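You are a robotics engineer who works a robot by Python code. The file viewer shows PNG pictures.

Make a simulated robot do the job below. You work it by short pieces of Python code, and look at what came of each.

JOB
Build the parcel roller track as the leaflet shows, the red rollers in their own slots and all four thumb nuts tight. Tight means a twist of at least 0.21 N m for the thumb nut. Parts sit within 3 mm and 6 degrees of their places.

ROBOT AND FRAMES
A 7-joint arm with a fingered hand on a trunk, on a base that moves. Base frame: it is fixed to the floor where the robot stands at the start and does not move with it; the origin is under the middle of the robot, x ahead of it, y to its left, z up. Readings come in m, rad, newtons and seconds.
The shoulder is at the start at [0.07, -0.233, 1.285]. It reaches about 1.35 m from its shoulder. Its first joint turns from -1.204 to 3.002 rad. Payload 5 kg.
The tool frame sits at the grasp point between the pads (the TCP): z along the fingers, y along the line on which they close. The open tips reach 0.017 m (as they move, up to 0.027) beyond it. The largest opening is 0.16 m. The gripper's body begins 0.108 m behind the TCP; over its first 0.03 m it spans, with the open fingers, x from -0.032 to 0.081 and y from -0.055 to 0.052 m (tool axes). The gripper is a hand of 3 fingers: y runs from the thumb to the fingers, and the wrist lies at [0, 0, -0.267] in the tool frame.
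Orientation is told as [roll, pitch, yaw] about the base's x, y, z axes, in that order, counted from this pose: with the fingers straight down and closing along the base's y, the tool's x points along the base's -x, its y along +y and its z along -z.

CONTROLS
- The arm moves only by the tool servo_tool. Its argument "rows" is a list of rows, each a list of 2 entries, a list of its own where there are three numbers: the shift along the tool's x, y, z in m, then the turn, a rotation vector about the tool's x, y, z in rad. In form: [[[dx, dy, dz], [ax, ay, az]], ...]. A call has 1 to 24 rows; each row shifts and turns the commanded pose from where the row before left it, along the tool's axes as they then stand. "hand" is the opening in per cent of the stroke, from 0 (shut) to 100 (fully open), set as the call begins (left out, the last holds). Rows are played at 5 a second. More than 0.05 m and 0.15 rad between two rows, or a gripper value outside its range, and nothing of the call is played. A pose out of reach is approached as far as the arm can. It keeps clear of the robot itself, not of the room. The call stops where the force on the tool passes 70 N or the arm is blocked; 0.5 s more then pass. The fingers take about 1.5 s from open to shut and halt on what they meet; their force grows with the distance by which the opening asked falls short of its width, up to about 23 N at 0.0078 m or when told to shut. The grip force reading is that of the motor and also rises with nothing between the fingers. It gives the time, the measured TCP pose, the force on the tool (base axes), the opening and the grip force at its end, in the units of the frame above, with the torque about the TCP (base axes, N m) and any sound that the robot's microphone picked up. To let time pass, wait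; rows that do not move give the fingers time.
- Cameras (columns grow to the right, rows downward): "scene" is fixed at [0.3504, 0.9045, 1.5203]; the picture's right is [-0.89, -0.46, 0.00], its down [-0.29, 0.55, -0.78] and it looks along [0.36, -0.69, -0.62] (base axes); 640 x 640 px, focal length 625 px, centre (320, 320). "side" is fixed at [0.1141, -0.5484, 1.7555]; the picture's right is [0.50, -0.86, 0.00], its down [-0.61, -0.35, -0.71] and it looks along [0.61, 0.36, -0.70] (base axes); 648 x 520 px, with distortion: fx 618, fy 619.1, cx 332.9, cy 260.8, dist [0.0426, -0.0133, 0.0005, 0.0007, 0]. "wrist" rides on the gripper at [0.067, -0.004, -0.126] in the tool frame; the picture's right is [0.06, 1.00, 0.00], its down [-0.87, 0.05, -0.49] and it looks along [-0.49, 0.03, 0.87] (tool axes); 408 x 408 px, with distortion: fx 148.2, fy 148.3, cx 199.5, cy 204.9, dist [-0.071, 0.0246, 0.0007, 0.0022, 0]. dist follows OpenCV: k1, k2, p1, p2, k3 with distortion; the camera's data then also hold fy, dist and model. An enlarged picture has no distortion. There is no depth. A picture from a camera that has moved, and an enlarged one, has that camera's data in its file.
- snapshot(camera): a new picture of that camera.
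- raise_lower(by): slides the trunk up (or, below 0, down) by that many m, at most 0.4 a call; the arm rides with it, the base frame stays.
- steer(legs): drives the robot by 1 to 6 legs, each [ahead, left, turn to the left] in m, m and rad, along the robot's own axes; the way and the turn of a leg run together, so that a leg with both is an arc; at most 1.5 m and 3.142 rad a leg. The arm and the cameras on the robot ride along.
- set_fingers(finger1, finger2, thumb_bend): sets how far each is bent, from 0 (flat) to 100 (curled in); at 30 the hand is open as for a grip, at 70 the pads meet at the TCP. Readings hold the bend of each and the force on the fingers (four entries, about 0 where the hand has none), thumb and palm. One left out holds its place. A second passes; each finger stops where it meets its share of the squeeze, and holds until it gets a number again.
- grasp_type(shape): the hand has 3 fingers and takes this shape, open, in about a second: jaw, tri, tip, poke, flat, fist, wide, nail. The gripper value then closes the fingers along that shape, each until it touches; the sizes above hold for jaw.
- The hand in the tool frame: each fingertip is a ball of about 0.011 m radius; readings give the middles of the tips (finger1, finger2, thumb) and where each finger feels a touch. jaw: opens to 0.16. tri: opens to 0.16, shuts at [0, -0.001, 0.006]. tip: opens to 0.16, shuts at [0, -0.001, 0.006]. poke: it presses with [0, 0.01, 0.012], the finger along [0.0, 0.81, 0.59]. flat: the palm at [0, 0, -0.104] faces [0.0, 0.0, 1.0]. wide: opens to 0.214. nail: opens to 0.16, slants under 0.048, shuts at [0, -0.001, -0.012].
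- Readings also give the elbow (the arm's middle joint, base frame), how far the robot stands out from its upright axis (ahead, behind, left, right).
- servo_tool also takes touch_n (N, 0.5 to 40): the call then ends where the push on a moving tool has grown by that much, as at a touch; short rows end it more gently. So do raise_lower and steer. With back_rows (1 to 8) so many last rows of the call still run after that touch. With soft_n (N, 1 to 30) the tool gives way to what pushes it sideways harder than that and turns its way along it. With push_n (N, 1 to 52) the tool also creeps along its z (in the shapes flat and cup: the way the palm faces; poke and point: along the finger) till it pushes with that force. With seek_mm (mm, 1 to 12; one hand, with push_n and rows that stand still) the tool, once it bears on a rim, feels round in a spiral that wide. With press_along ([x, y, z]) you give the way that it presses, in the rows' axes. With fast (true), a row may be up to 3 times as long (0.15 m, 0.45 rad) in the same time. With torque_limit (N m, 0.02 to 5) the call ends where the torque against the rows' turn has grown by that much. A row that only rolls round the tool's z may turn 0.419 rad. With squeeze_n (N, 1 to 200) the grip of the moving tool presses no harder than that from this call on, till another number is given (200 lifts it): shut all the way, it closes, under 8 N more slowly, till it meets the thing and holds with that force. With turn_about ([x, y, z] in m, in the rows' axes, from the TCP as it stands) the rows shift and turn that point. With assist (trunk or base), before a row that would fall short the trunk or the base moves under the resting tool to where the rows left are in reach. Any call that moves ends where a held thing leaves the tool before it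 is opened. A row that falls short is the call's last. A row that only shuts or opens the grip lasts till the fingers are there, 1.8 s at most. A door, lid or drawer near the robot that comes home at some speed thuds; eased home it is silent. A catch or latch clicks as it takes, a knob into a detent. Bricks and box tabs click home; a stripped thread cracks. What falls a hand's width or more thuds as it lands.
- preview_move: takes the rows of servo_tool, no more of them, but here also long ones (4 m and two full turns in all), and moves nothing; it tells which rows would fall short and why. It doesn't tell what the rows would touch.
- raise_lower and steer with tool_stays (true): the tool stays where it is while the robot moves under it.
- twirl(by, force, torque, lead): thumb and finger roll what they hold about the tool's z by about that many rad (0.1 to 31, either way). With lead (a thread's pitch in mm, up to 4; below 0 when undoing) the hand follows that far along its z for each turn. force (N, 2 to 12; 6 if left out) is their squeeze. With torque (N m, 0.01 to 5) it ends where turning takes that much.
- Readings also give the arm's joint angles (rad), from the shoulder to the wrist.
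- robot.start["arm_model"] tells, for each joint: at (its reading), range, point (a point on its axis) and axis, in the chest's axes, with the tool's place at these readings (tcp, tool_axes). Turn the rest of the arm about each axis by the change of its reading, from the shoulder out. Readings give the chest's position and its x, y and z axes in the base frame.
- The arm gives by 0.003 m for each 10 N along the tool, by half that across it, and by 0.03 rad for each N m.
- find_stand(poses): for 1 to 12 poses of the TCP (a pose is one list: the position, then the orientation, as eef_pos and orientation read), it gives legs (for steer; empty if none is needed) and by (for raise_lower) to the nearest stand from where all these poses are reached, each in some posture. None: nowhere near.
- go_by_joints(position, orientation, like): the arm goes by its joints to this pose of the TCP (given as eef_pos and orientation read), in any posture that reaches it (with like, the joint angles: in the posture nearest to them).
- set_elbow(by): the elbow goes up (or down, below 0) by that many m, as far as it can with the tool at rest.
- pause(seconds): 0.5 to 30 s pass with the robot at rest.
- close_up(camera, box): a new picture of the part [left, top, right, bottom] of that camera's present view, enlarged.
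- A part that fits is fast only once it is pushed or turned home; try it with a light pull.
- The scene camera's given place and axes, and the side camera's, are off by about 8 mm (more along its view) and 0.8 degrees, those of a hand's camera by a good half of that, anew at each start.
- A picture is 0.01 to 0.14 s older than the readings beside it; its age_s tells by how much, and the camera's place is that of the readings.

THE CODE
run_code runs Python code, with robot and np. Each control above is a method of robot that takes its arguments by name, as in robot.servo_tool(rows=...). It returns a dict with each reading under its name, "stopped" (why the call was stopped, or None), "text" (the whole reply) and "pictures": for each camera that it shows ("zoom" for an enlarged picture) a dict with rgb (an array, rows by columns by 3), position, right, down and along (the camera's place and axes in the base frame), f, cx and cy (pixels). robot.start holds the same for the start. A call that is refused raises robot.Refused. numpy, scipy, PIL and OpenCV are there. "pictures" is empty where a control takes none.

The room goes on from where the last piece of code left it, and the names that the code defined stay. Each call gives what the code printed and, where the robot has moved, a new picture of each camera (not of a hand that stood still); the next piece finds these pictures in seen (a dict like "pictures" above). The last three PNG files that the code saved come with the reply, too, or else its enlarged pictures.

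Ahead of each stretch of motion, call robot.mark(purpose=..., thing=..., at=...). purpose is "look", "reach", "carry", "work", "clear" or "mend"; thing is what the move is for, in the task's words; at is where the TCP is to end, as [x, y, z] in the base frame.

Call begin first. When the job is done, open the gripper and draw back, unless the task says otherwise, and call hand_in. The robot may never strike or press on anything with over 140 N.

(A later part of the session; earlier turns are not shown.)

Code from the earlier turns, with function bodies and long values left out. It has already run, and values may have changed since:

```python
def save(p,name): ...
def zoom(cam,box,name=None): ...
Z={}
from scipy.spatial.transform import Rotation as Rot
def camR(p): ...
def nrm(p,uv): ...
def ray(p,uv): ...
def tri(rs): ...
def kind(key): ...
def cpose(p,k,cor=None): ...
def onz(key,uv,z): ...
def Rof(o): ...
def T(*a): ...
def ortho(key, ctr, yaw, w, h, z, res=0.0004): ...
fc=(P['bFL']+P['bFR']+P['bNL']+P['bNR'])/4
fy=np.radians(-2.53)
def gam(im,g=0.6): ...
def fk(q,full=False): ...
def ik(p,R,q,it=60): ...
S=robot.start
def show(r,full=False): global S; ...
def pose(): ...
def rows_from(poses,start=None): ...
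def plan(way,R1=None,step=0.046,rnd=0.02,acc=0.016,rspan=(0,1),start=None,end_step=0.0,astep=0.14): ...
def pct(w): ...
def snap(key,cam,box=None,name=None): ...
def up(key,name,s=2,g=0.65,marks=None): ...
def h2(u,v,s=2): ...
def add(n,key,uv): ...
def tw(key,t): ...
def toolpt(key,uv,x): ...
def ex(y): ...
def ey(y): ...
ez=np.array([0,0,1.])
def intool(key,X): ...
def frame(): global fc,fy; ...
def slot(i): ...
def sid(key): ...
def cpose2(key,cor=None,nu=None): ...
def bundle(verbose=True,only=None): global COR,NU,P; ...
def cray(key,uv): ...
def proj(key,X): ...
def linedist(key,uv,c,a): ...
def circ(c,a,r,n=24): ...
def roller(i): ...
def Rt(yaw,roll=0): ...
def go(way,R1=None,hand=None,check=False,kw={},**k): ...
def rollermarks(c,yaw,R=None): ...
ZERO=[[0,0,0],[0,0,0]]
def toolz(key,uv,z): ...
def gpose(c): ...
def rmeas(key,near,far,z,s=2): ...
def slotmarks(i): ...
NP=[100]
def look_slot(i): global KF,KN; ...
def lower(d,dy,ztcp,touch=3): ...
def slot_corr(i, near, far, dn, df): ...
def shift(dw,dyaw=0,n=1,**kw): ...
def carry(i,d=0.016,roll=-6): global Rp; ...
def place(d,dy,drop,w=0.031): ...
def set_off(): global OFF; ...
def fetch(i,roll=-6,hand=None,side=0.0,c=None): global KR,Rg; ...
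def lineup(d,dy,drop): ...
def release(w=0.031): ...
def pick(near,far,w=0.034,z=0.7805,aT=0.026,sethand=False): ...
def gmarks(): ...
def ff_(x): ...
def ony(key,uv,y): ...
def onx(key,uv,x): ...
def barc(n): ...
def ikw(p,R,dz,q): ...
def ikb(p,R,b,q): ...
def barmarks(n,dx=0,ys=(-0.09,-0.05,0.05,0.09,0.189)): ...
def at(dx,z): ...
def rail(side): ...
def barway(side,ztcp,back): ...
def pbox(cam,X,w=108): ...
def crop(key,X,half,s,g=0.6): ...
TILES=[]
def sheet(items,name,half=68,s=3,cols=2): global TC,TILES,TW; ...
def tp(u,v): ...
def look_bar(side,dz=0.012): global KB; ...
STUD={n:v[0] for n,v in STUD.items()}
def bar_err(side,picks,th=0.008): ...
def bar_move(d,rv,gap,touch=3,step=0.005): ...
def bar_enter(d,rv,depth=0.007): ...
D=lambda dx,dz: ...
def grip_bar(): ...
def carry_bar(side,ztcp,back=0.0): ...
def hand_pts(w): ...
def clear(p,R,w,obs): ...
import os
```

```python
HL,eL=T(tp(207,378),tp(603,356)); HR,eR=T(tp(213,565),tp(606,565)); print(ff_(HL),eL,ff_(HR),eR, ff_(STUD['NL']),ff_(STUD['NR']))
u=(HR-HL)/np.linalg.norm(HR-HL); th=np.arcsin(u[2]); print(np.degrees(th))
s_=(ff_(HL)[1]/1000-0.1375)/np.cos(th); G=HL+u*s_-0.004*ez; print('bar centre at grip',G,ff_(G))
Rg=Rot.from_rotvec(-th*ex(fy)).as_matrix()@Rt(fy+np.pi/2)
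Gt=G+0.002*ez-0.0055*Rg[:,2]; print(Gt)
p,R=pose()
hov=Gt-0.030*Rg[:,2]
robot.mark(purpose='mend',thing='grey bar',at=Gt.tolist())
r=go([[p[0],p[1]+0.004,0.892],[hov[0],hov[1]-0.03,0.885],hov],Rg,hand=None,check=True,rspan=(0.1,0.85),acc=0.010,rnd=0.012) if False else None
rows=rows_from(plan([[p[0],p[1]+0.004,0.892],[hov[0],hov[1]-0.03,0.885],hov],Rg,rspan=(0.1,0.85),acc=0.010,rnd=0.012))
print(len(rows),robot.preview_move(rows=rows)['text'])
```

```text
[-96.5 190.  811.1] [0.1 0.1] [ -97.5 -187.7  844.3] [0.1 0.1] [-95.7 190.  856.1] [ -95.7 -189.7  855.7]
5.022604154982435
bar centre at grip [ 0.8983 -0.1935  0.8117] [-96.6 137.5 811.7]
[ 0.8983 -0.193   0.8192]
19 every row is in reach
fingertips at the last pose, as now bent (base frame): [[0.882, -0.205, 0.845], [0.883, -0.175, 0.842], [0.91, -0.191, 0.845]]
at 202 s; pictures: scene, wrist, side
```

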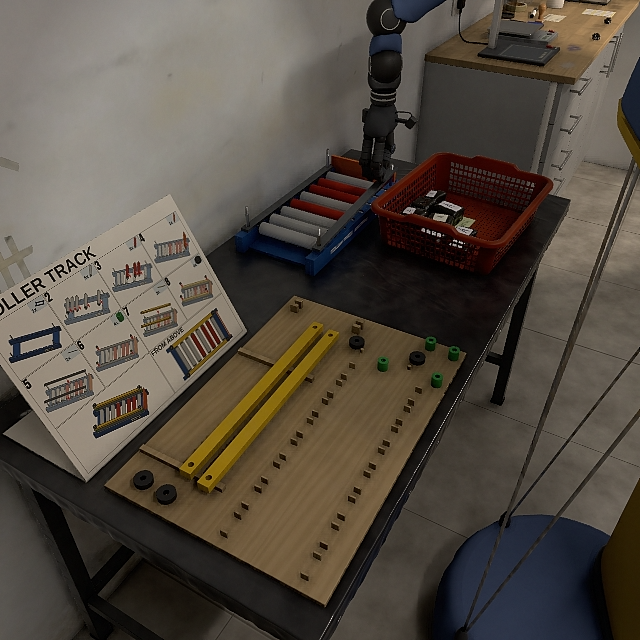

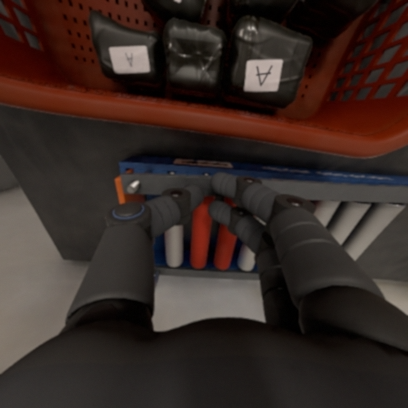

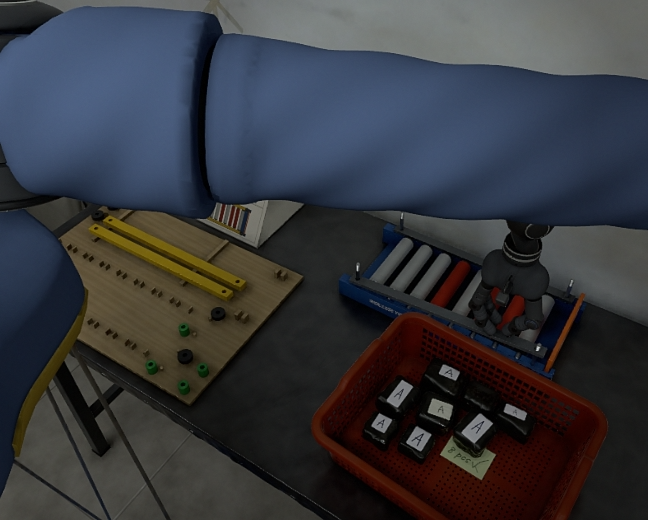

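```python
r=show(robot.servo_tool(rows=rows,hand=pct(0.040)))
print(S['fingertips'],S['joint angles'])
snap('w_f1','wrist',[120,190,280,350]); up('w_f1','b.png',2,marks=[G+0.004*ez,P['tNL'],P['tNR']])
snap('sd_f1','side',pbox('sd0',G+0.02*ez)); up('sd_f1','a.png',1,marks=[G+0.004*ez]+[tw('sd_f1',t) for t in S['fingertips']])
snap('sc_f1','scene',pbox('sc0',G+0.02*ez)); up('sc_f1','c.png',1,marks=[G+0.004*ez]+[tw('sc_f1',t) for t in S['fingertips']])
print(hov, Rot.from_matrix(Rg@pose()[1].T).as_rotvec())
```

```text
t 206.5 pos [0.8958, -0.1888, 0.8487] ori [0.0, 0.076, 1.535] F [-0.4, 0.5, 0.2] T [0.02, 0.02, 0.0] w 0.0406 gf 0.1 ff [0.0, 0.0, 0.0, 0.0, 0.0, 0.0] stop None
    joints allow a turn about the tool's z of: [3.491, -2.618]
[[0.0142, 0.0313, 0.0062], [-0.0163, 0.031, 0.0069], [-0.0004, -0.0321, 0.0045]] [1.312, 1.026, -1.941, 1.791, -1.084, -0.295, -0.492]
[ 0.8984 -0.1904  0.8491] [-0.0117  0.0005 -0.006 ]
at 206 s; pictures: scene, wrist, side, b.png, a.png, c.png
```

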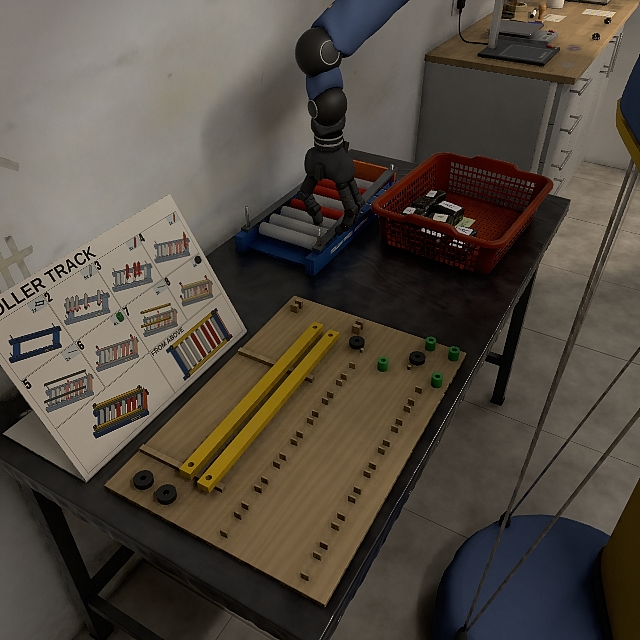

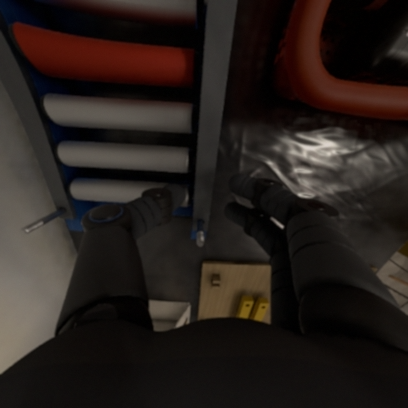

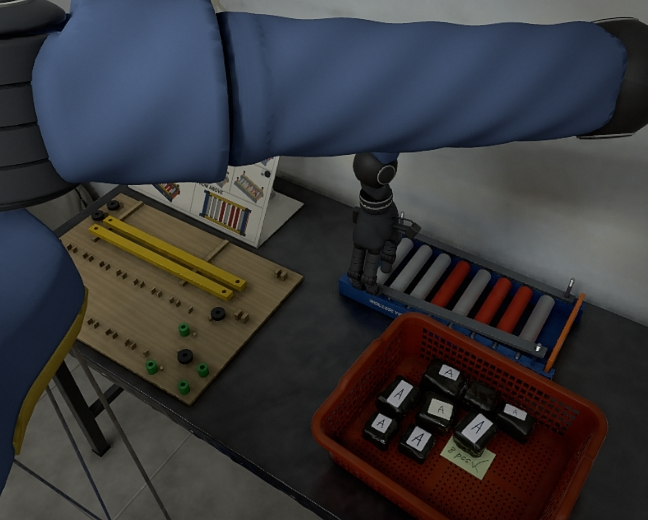

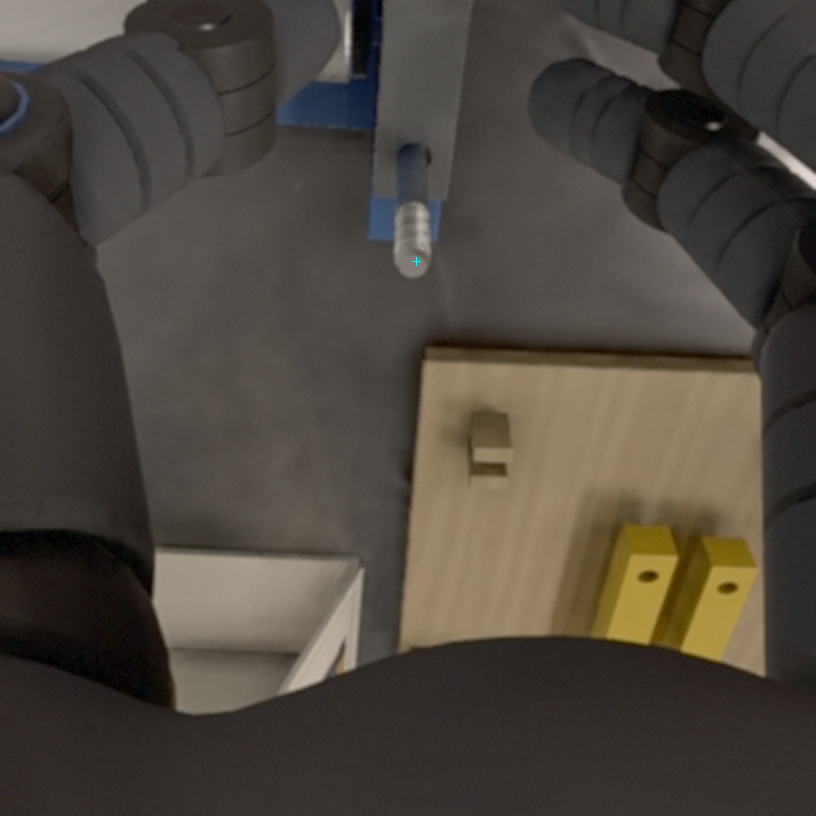

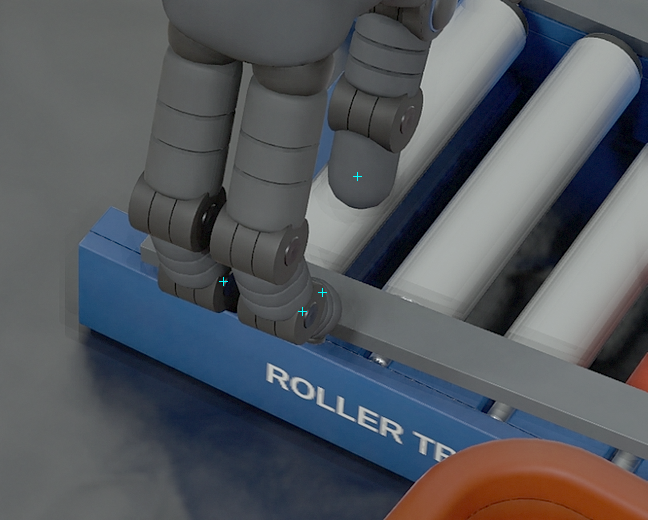

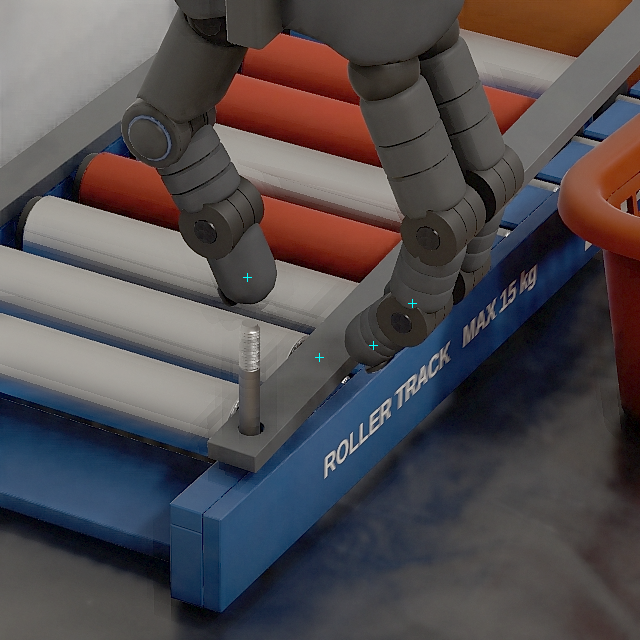

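```python
Gt2=Gt+0.0006*ex(fy)
m=Gt2-0.016*Rg[:,2]
r=go([m,Gt2],Rg,step=0.005,acc=0.003,rnd=0.002,rspan=(0,0.5),kw=dict(touch_n=3))
print(Gt2)
if not r['stopped']:
    ok=grip_bar(); print(ok,S['fingertips'],S.get('touch'))
look_bar('N',dz=-0.02)
```

```text
t 208.2 pos [0.8991, -0.1947, 0.8204] ori [-0.004, 0.085, 1.526] F [-0.2, -1.1, 0.3] T [0.0, 0.01, 0.04] w 0.0406 gf 0.1 ff [0.0, 0.1, 0.0, 0.0, 0.0, 0.1] stop None
    joints allow a turn about the tool's z of: [3.665, -2.618]
[ 0.8989 -0.193   0.8192]
t 209.8 pos [0.899, -0.1946, 0.8199] ori [-0.003, 0.085, 1.526] F [-1.8, 0.7, -0.4] T [0.0, 0.02, -0.03] w 0.0178 gf 14.6 ff [6.4, 7.1, 0.1, 0.0, 11.0, 0.0] stop None
    mean force: [-0.98, 0.02, 0.2] | touch: [[0.0151, 0.0113, 0.0057], [-0.0151, 0.0118, 0.0058], [0.0, -0.0099, 0.004]] | joints allow a turn about the tool's z of: [3.665, -2.618]
[[0.0145, 0.0192, 0.0054], [-0.0156, 0.0196, 0.0062], [-0.0001, -0.0194, 0.0044]]
True [[0.0145, 0.0192, 0.0054], [-0.0156, 0.0196, 0.0062], [-0.0001, -0.0194, 0.0044]] [[0.0151, 0.0113, 0.0057], [-0.0151, 0.0118, 0.0058], [0.0, -0.0099, 0.004]]
at 210 s; pictures: scene, wrist, side, b.png, a.png
```

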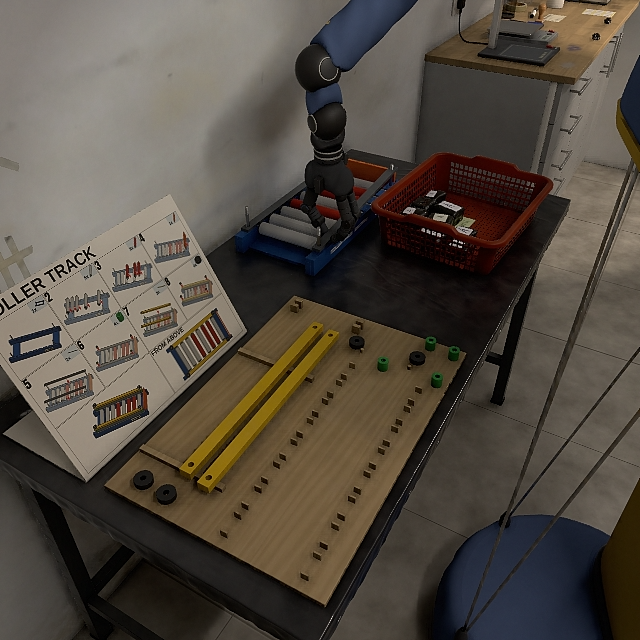

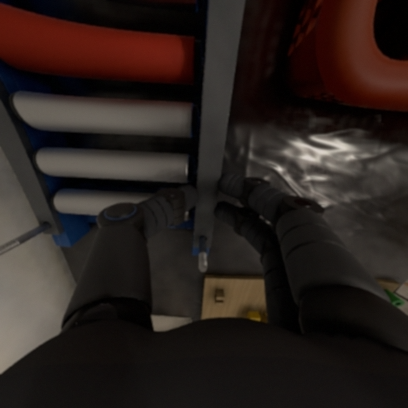

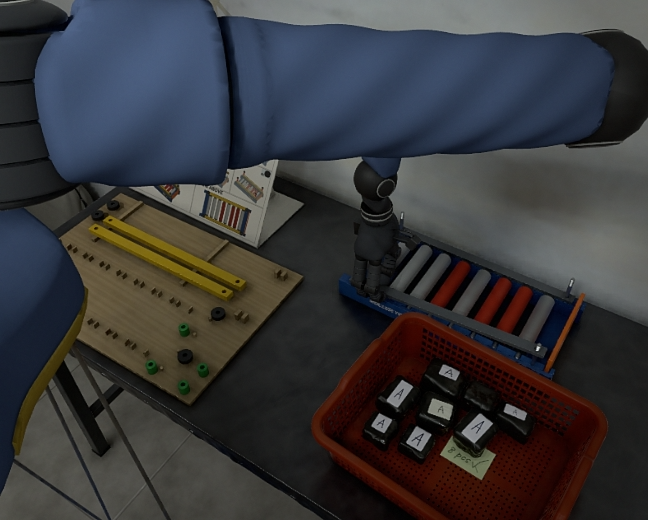

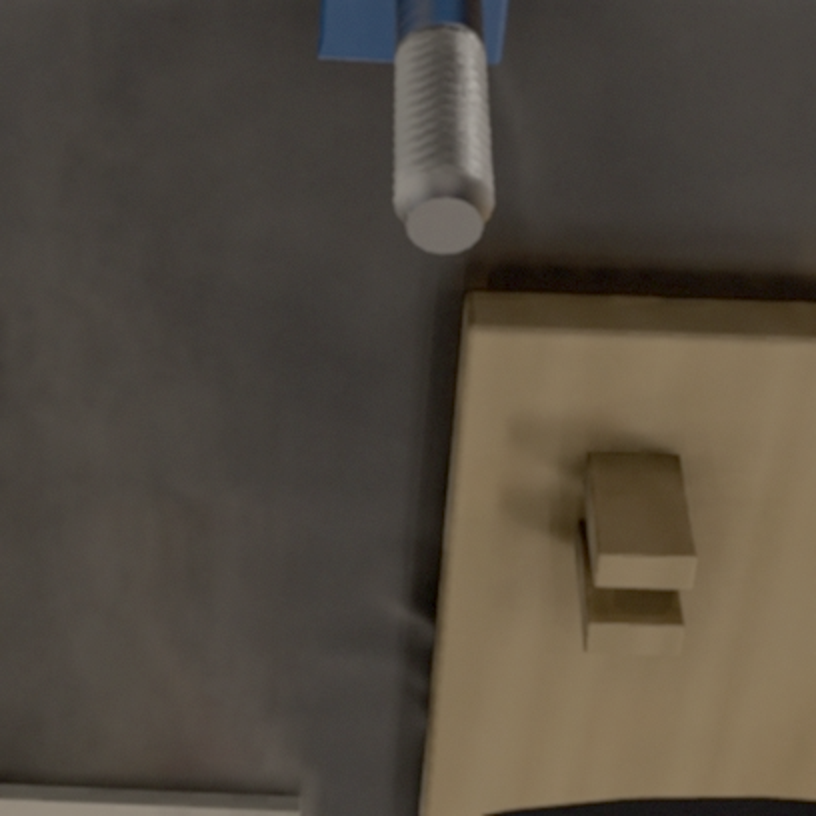

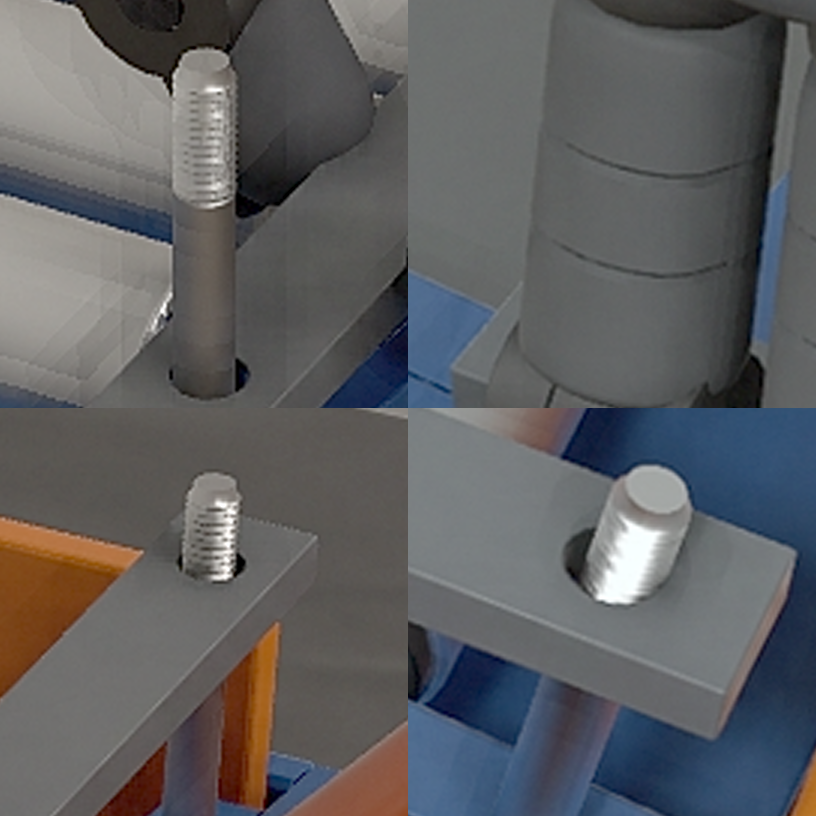

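```python
p,R=pose()
R2=Rot.from_rotvec(0.052*ex(fy)).as_matrix()@R
e=p+0.017*ez-0.0003*ey(fy)
robot.mark(purpose='mend',thing='grey bar',at=e.tolist())
r=go([e],R2,step=0.003,acc=0.0015,kw=dict(touch_n=8))
print(S['fingertips'],S.get('touch'))
look_bar('N',dz=-0.02); os.remove('b.png')
```

```text
t 211.6 pos [0.8988, -0.1951, 0.8331] ori [-0.002, 0.049, 1.525] F [0.3, 0.1, 0.0] T [-0.05, 0.01, 0.0] w 0.0062 gf 15.0 ff [0.0, 0.0, 0.0, 0.0, 0.0, 0.0] stop stopped in row 7: the held thing left the tool; the commanded pose is now the measured one
    joints allow a turn about the tool's z of: [3.665, -2.618] | stopped in row 7: the held thing left the tool; the commanded pose is now the measured one
[[0.0145, 0.0063, 0.0036], [-0.0155, 0.006, 0.0027], [-0.0001, -0.0059, 0.0]] None
at 212 s; pictures: scene, wrist, side, a.png
```

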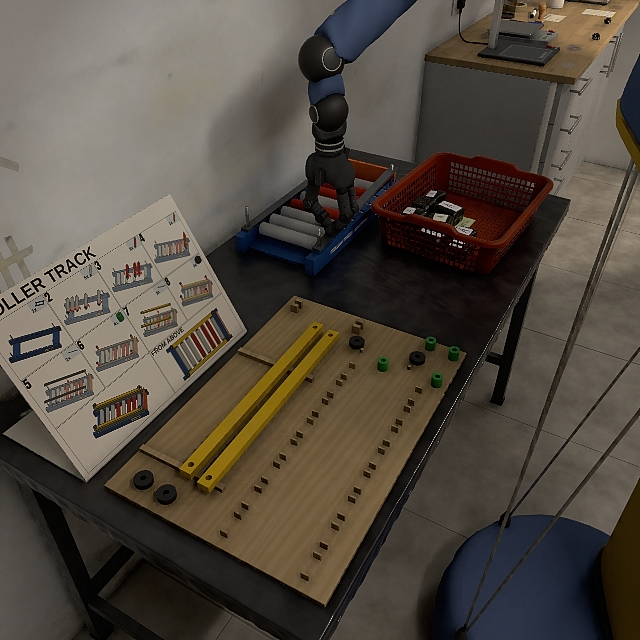

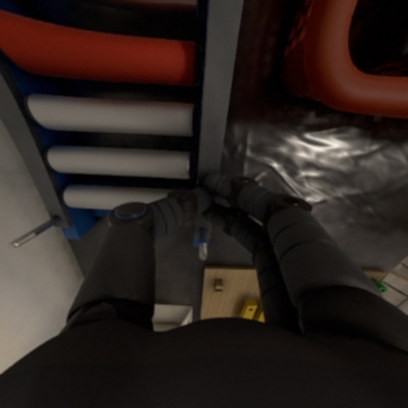

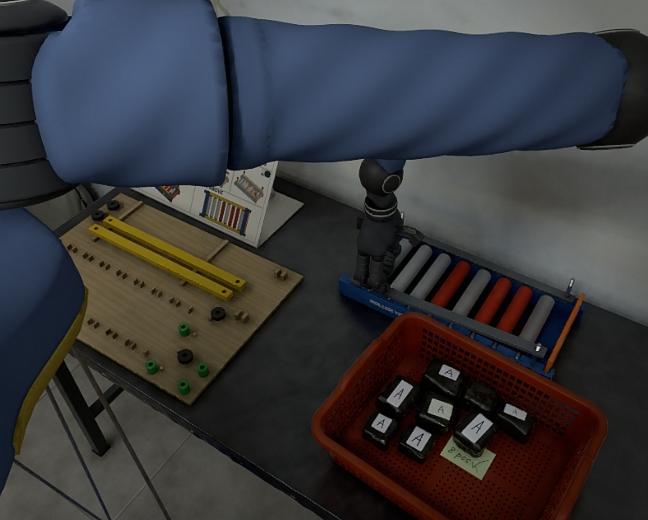

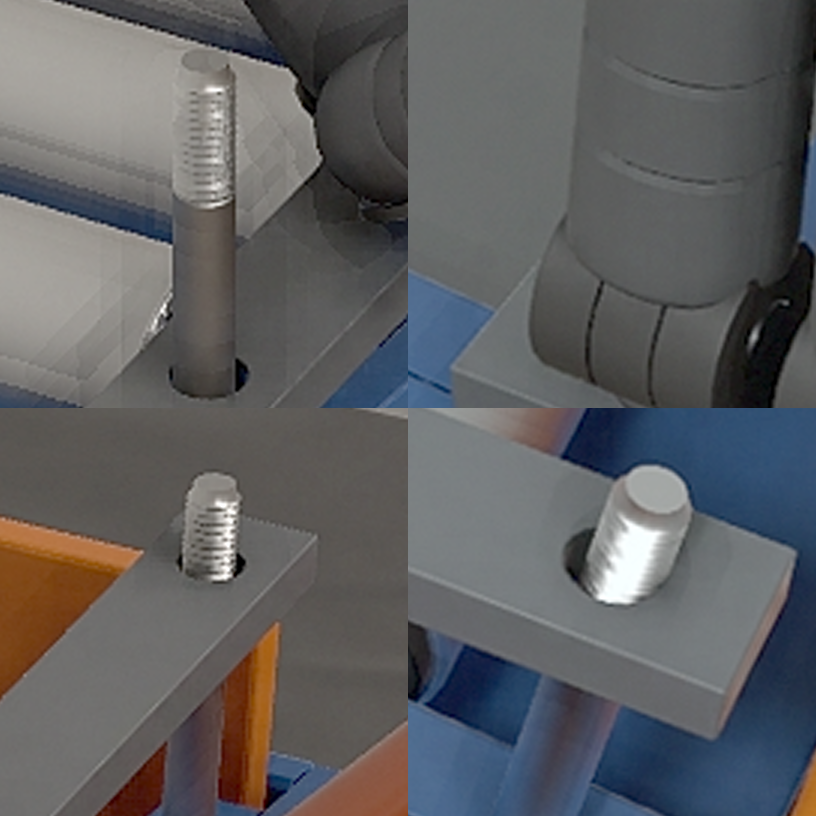

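```python
p,R=pose()
Gd=G+0.0006*ex(fy)-0.0050*ez-0.0044*Rg[:,2]; print(Gd)
robot.mark(purpose='mend',thing='grey bar',at=Gd.tolist())
h=Gd-0.026*Rg[:,2]
r=go([h],Rg,hand=pct(0.038),step=0.003,acc=0.002)
r=go([Gd-0.012*Rg[:,2],Gd],Rg,step=0.005,acc=0.003,rnd=0.002,rspan=(0,0.5),kw=dict(touch_n=3))
print(ff_(pose()[0]),ff_(Gd))
if not r['stopped']:
    r=show(robot.servo_tool(rows=[ZERO,ZERO],hand=0,squeeze_n=20)); print(S['fingertips'],[ff_(pose()[0]+pose()[1]@np.array(t)) for t in S['touch'] if t is not None and len(t)==3])
snap('sc_f2','scene',pbox('sc0',G+0.01*ez)); up('sc_f2','c.png',1)
```

```text
[ 0.8989 -0.1931  0.8111]
t 212.7 pos [0.8978, -0.1916, 0.8375] ori [0.003, 0.091, 1.526] F [-0.5, -0.6, -0.9] T [0.0, 0.04, -0.01] w 0.0377 gf 0.0 ff [0.0, 0.1, 0.0, 0.0, 0.0, 0.1] stop None
    joints allow a turn about the tool's z of: [3.491, -2.618]
t 214.4 pos [0.8999, -0.1928, 0.8093] ori [-0.001, 0.085, 1.535] F [0.8, 0.0, -0.2] T [0.02, -0.01, -0.03] w 0.0378 gf 0.1 ff [0.1, 0.1, 0.0, 0.0, 0.0, 0.0] stop None
    joints allow a turn about the tool's z of: [3.665, -2.618]
[-95.1 138.2 809.3] [-96.  137.8 811.1]
t 216.4 pos [0.9004, -0.1933, 0.8067] ori [0.001, 0.084, 1.537] F [-2.6, -0.7, 0.1] T [0.04, 0.14, 0.01] w 0.0147 gf 20.2 ff [8.7, 10.8, 0.0, 0.0, 17.1, 0.0] stop None
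    mean force: [-0.89, 0.06, -0.05] | touch: [[0.0159, 0.0121, 0.0021], [-0.0153, 0.012, 0.0072], [-0.0004, -0.009, -0.0003]] | joints allow a turn about the tool's z of: [3.665, -2.618]
[[0.0152, 0.0183, 0.006], [-0.0148, 0.0188, 0.0061], [0.0005, -0.0166, 0.004]] [array([-106.5,  121.6,  806. ]), array([-106.7,  152.3,  798.3]), array([-85.5, 138.2, 807. ])]
at 216 s; pictures: scene, wrist, side, c.png
```

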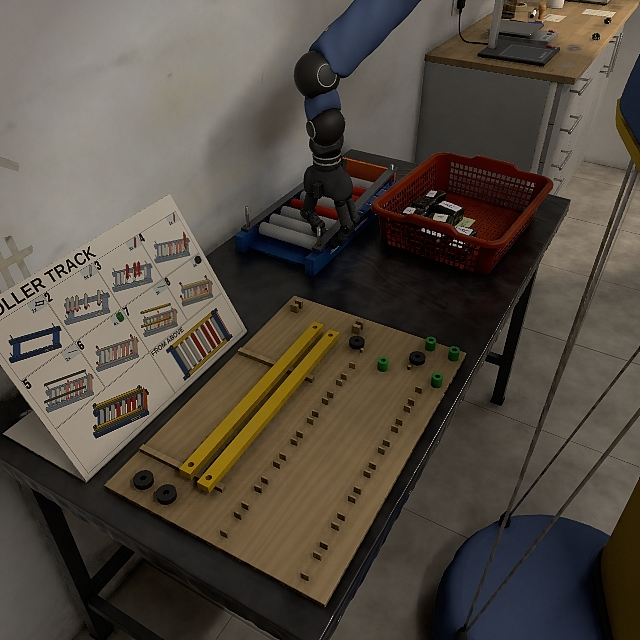

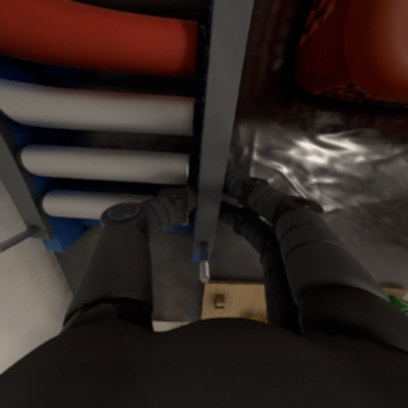

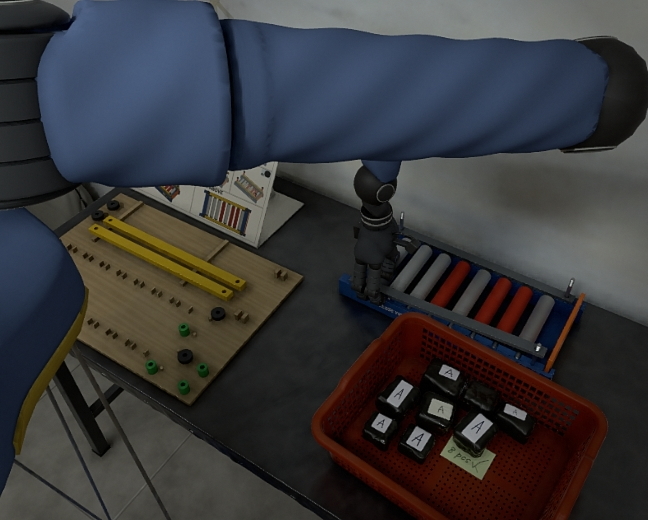

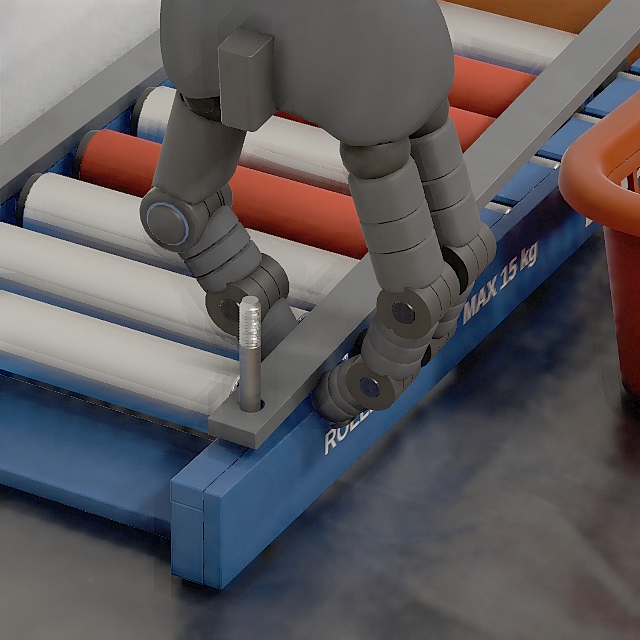

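```python
snap('sc_ref','scene',pbox('sc0',G+0.01*ez))
p,R=pose()
R2=Rot.from_rotvec(0.052*ex(fy)).as_matrix()@R
e=p+0.017*ez-0.0002*ey(fy)
robot.mark(purpose='mend',thing='grey bar',at=e.tolist())
r=go([e],R2,step=0.0025,acc=0.001,kw=dict(touch_n=14))
print(S['fingertips'],[ff_(pose()[0]+pose()[1]@np.array(t)) for t in (S.get('touch') or []) if t is not None and len(t)==3])
look_bar('N',dz=-0.02); os.remove('b.png')
snap('sc_f2','scene',pbox('sc0',G+0.01*ez)); up('sc_f2','c.png',1)
```

```text
t 217.9 pos [0.9003, -0.1933, 0.8068] ori [0.0, 0.069, 1.533] F [0.2, -0.5, 0.4] T [0.05, 0.07, 0.06] w 0.0141 gf 20.1 ff [9.4, 12.2, 0.0, 0.0, 17.8, 0.0] stop stopped in row 5: the force on the tool changed by as much as was asked; the commanded pose now lies on the row's line, as far along as the tool got
    touch: [[0.0146, 0.0121, 0.0026], [-0.0151, 0.0124, 0.0053], [0.0005, -0.0093, 0.0004]] | joints allow a turn about the tool's z of: [3.665, -2.618] | stopped in row 5: the force on the tool changed by as much as was asked; the commanded pose now lies on the row's line, as far along as the tool got
[[0.0152, 0.0183, 0.006], [-0.0157, 0.0179, 0.0057], [0.0005, -0.0166, 0.004]] [array([-106.7,  122.9,  805.2]), array([-107.1,  152.4,  800.5]), array([-85.3, 137.3, 806.4])]
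at 218 s; pictures: scene, wrist, side, a.png, c.png
```

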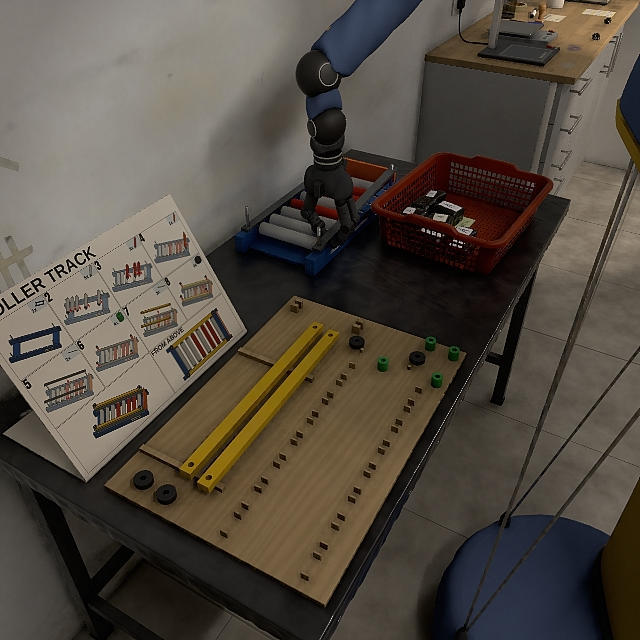

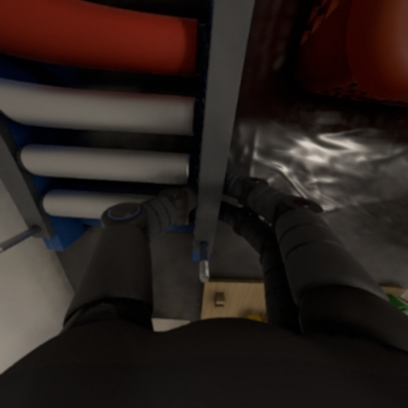

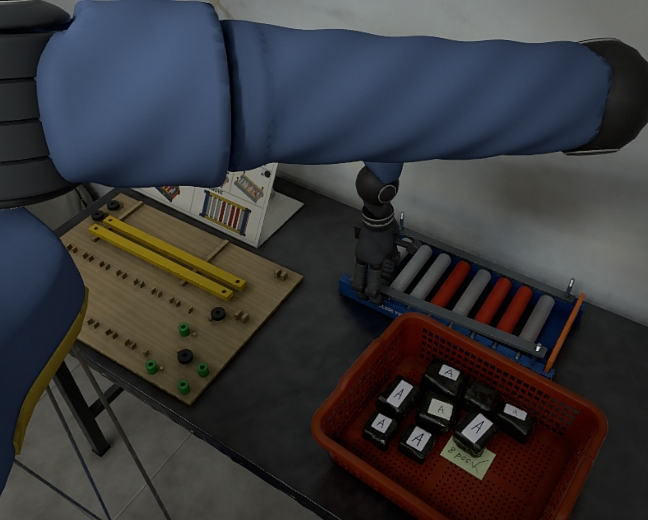

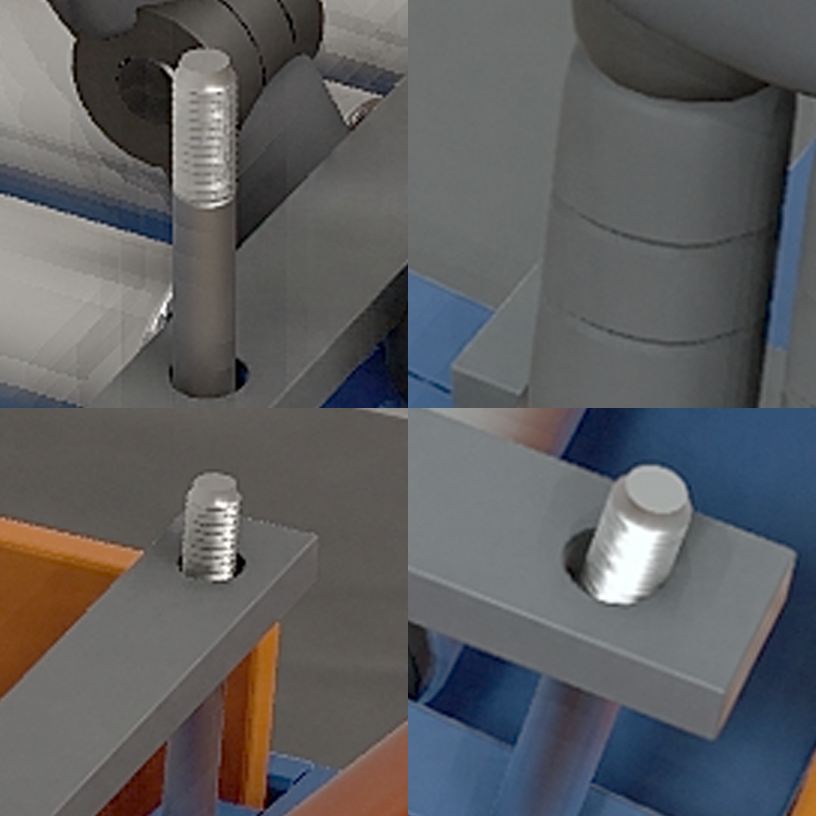

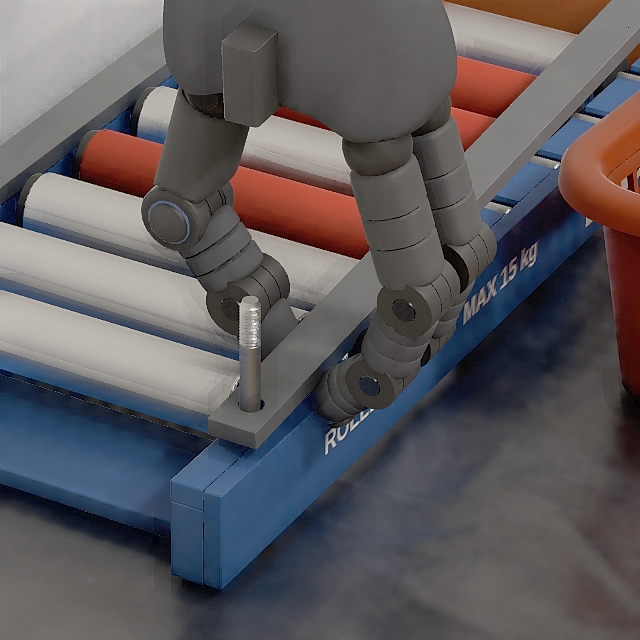

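```python
p,R=pose()
R2=Rot.from_rotvec(0.025*ex(fy)).as_matrix()@R
e=p+0.014*ez
robot.mark(purpose='mend',thing='grey bar',at=e.tolist())
r=go([e],R2,step=0.0015,acc=0.001,kw=dict(touch_n=32))
print(S['fingertips'],[ff_(pose()[0]+pose()[1]@np.array(t)) for t in (S.get('touch') or []) if t is not None and len(t)==3])
look_bar('N',dz=-0.02); os.remove('b.png')
snap('sc_f2','scene',pbox('sc0',G+0.01*ez)); up('sc_f2','c.png',1)
```

```text
t 220.6 pos [0.8988, -0.1917, 0.8283] ori [-0.001, 0.043, 1.532] F [-7.0, 0.4, 4.6] T [0.05, 0.16, -0.08] w 0.0113 gf 19.9 ff [9.5, 8.5, 0.0, 0.0, 6.6, 0.0] stop None
    touch: [[0.0154, 0.0135, 0.0154], [-0.0101, 0.013, 0.0171], [-0.0069, -0.0081, 0.0149]] | joints allow a turn about the tool's z of: [3.665, -2.618]
[[0.0154, 0.016, 0.004], [-0.0152, 0.0153, 0.0058], [0.0001, -0.0076, 0.0014]] [array([-109.6,  123.2,  813.6]), array([-109.2,  148.6,  810.8]), array([-88.1, 145.6, 813.1])]
at 221 s; pictures: scene, wrist, side, a.png, c.png
```

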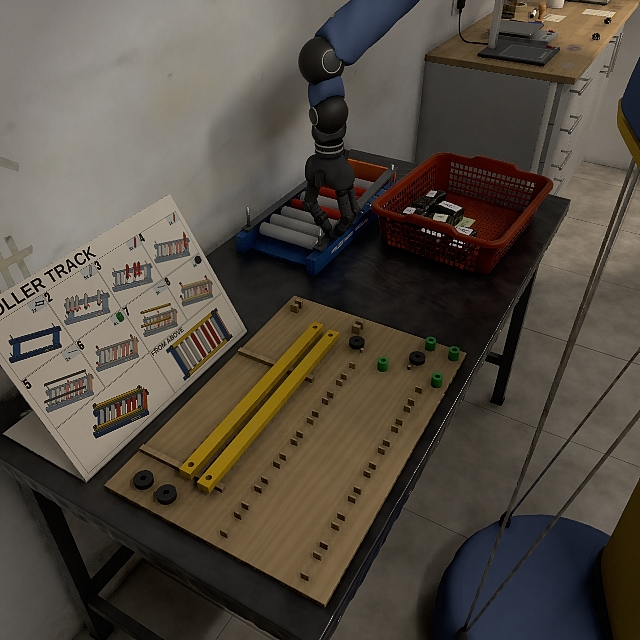

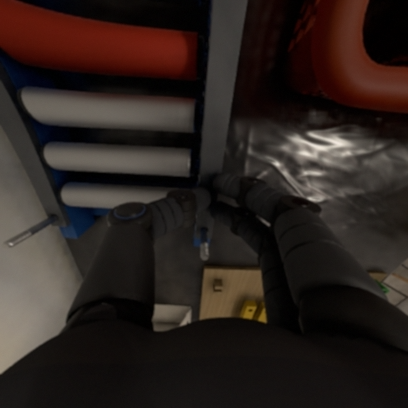

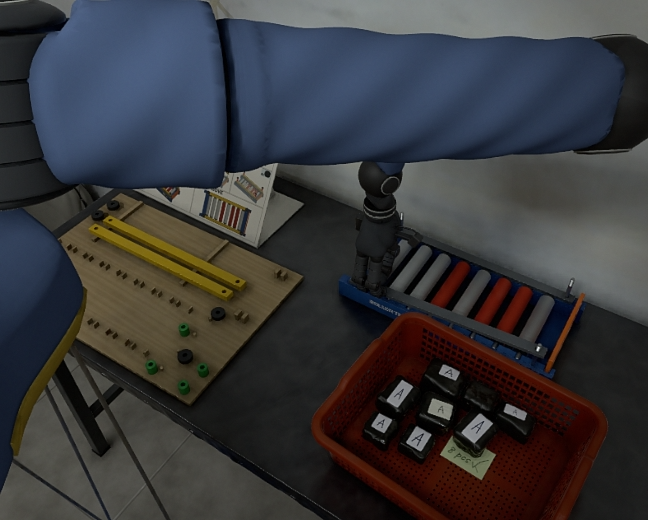

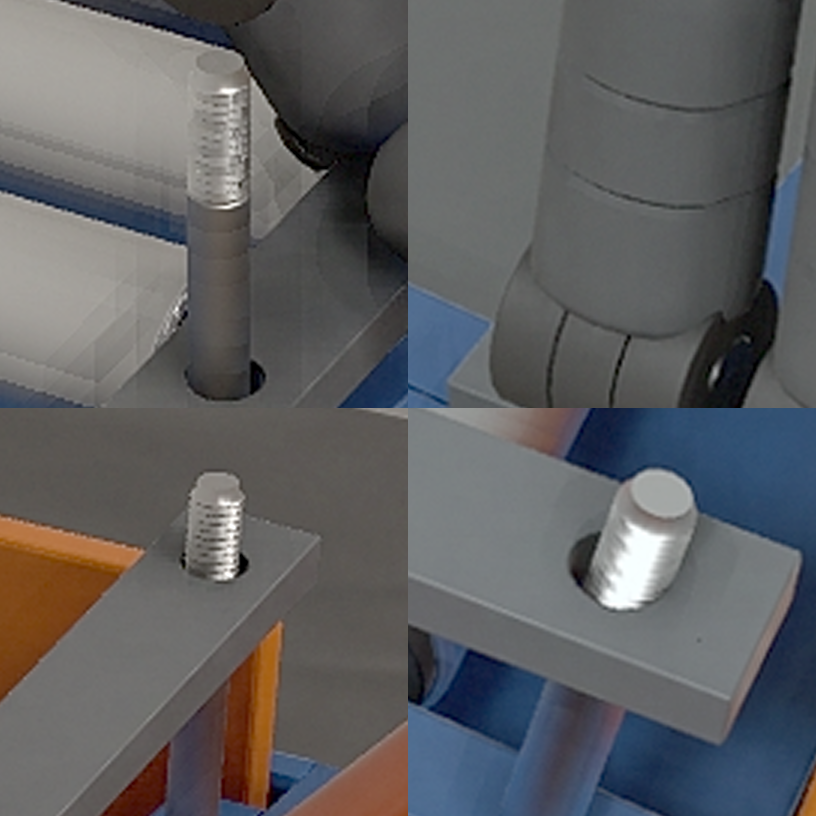

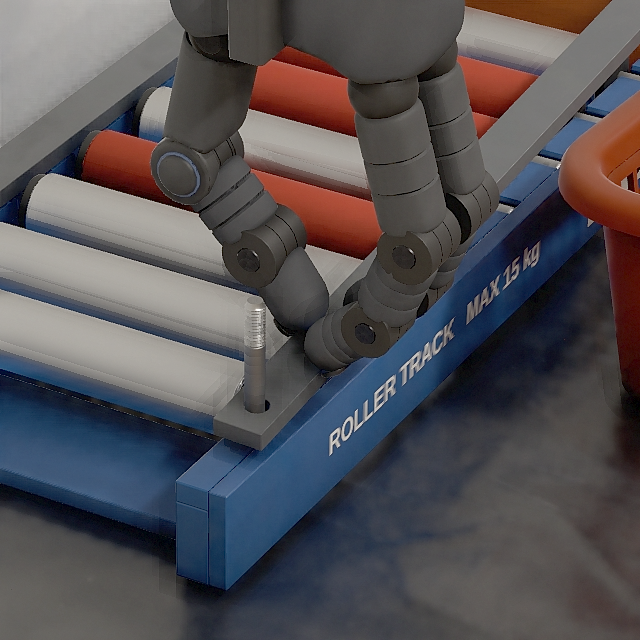

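```python
p,R=pose()
Hh=fc+ex(fy)*(-0.0965)+ey(fy)*(-0.155); Hh[2]=0.875
robot.mark(purpose='mend',thing='grey bar',at=Hh.tolist())
r=go([[p[0],p[1]-0.004,0.858],[Hh[0]+0.002,Hh[1]+0.05,0.882],Hh],Rt(fy+np.pi/2),hand=pct(0.02),check=True,acc=0.010,rnd=0.012)
print(S['fingertips'],S['joint angles'])
def look_studs(dz=0.0):
    NP[0]+=1; n=NP[0]
    for side,name in(('N','a.png'),('F','b.png')):
        it=[]
        for end in 'LR':
            X=P['t'+side+end]+dz*ez
            snap('sc_s%d%s'%(n,side+end),'scene',pbox('sc0',X)); snap('sd_s%d%s'%(n,side+end),'side',pbox('sd0',X))
            it+=[('sc_s%d%s'%(n,side+end),X),('sd_s%d%s'%(n,side+end),X)]
        sheet(it,name); globals()['TIL'+side]=list(TILES)
look_studs(-0.012)
```

```text
t 223.2 pos [0.8887, -0.4884, 0.8676] ori [0.002, -0.003, 1.534] F [0.3, -0.8, 0.1] T [-0.04, -0.05, -0.01] w 0.02 gf 0.0 ff [0.0, 0.0, 0.0, 0.0, 0.0, 0.1] stop None
    joints allow a turn about the tool's z of: [4.014, -1.92]
[[0.0142, 0.0201, 0.0059], [-0.0151, 0.0206, 0.0052], [0.0009, -0.0221, 0.0056]] [1.283, 1.435, -1.916, 1.642, -0.941, -0.086, -1.042]
at 223 s; pictures: scene, wrist, side, a.png, b.png
```

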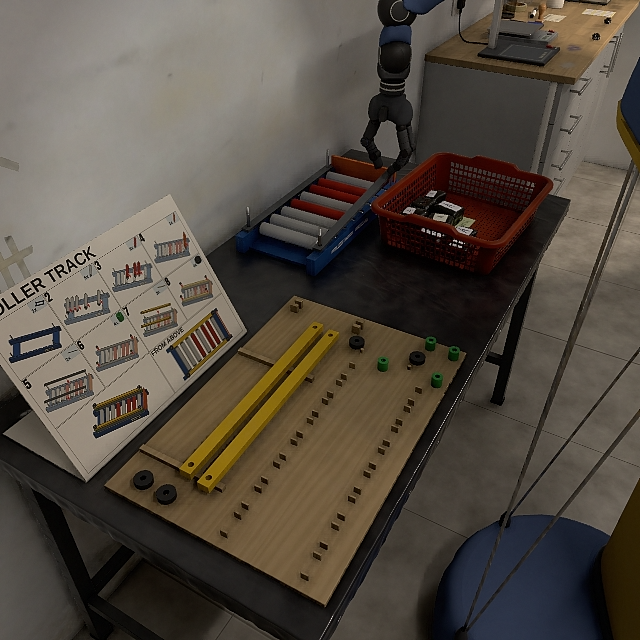

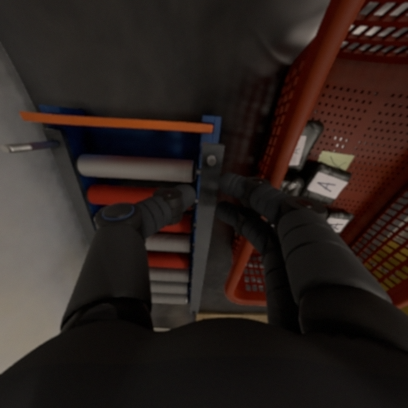

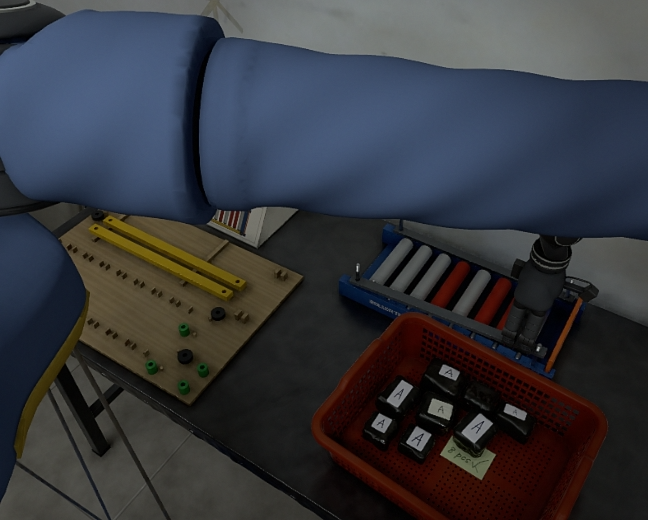

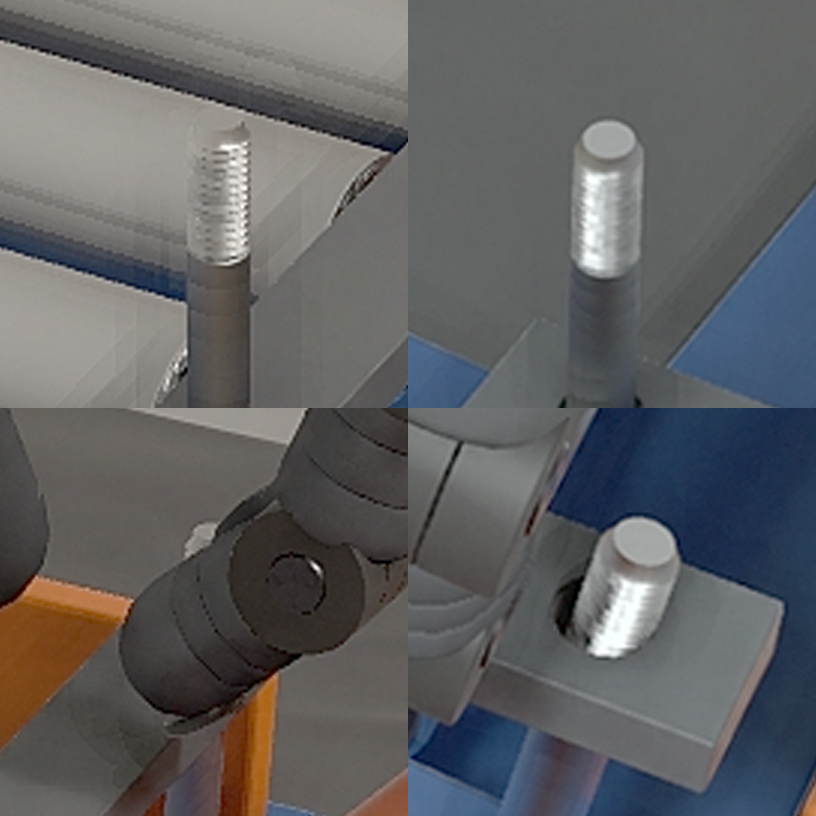

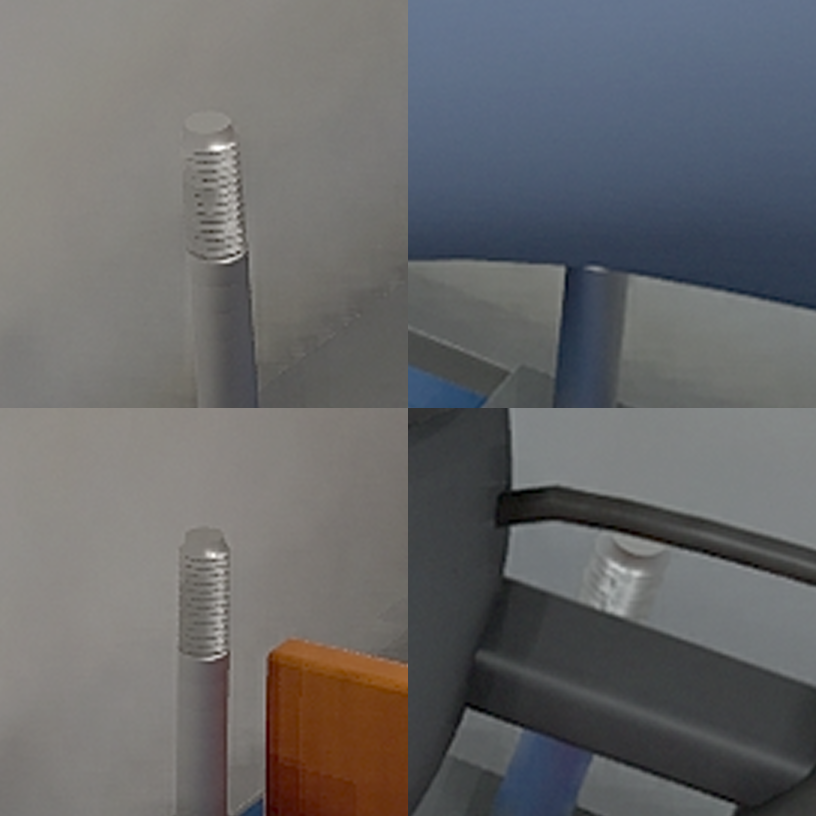

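```python
snap('w_h1','wrist',[186,136,236,186]); up('w_h1','a.png',2,marks=[P['tNR']])
print(Z['w_h1']['f'], np.linalg.norm(np.array(Z['w_h1']['position'])-P['tNR']))
snap('w_h2','wrist',[130,120,290,280]); up('w_h2','b.png',2)
```

```text
1180.0 0.1422989405753602
at 223 s; pictures: a.png, b.png
```

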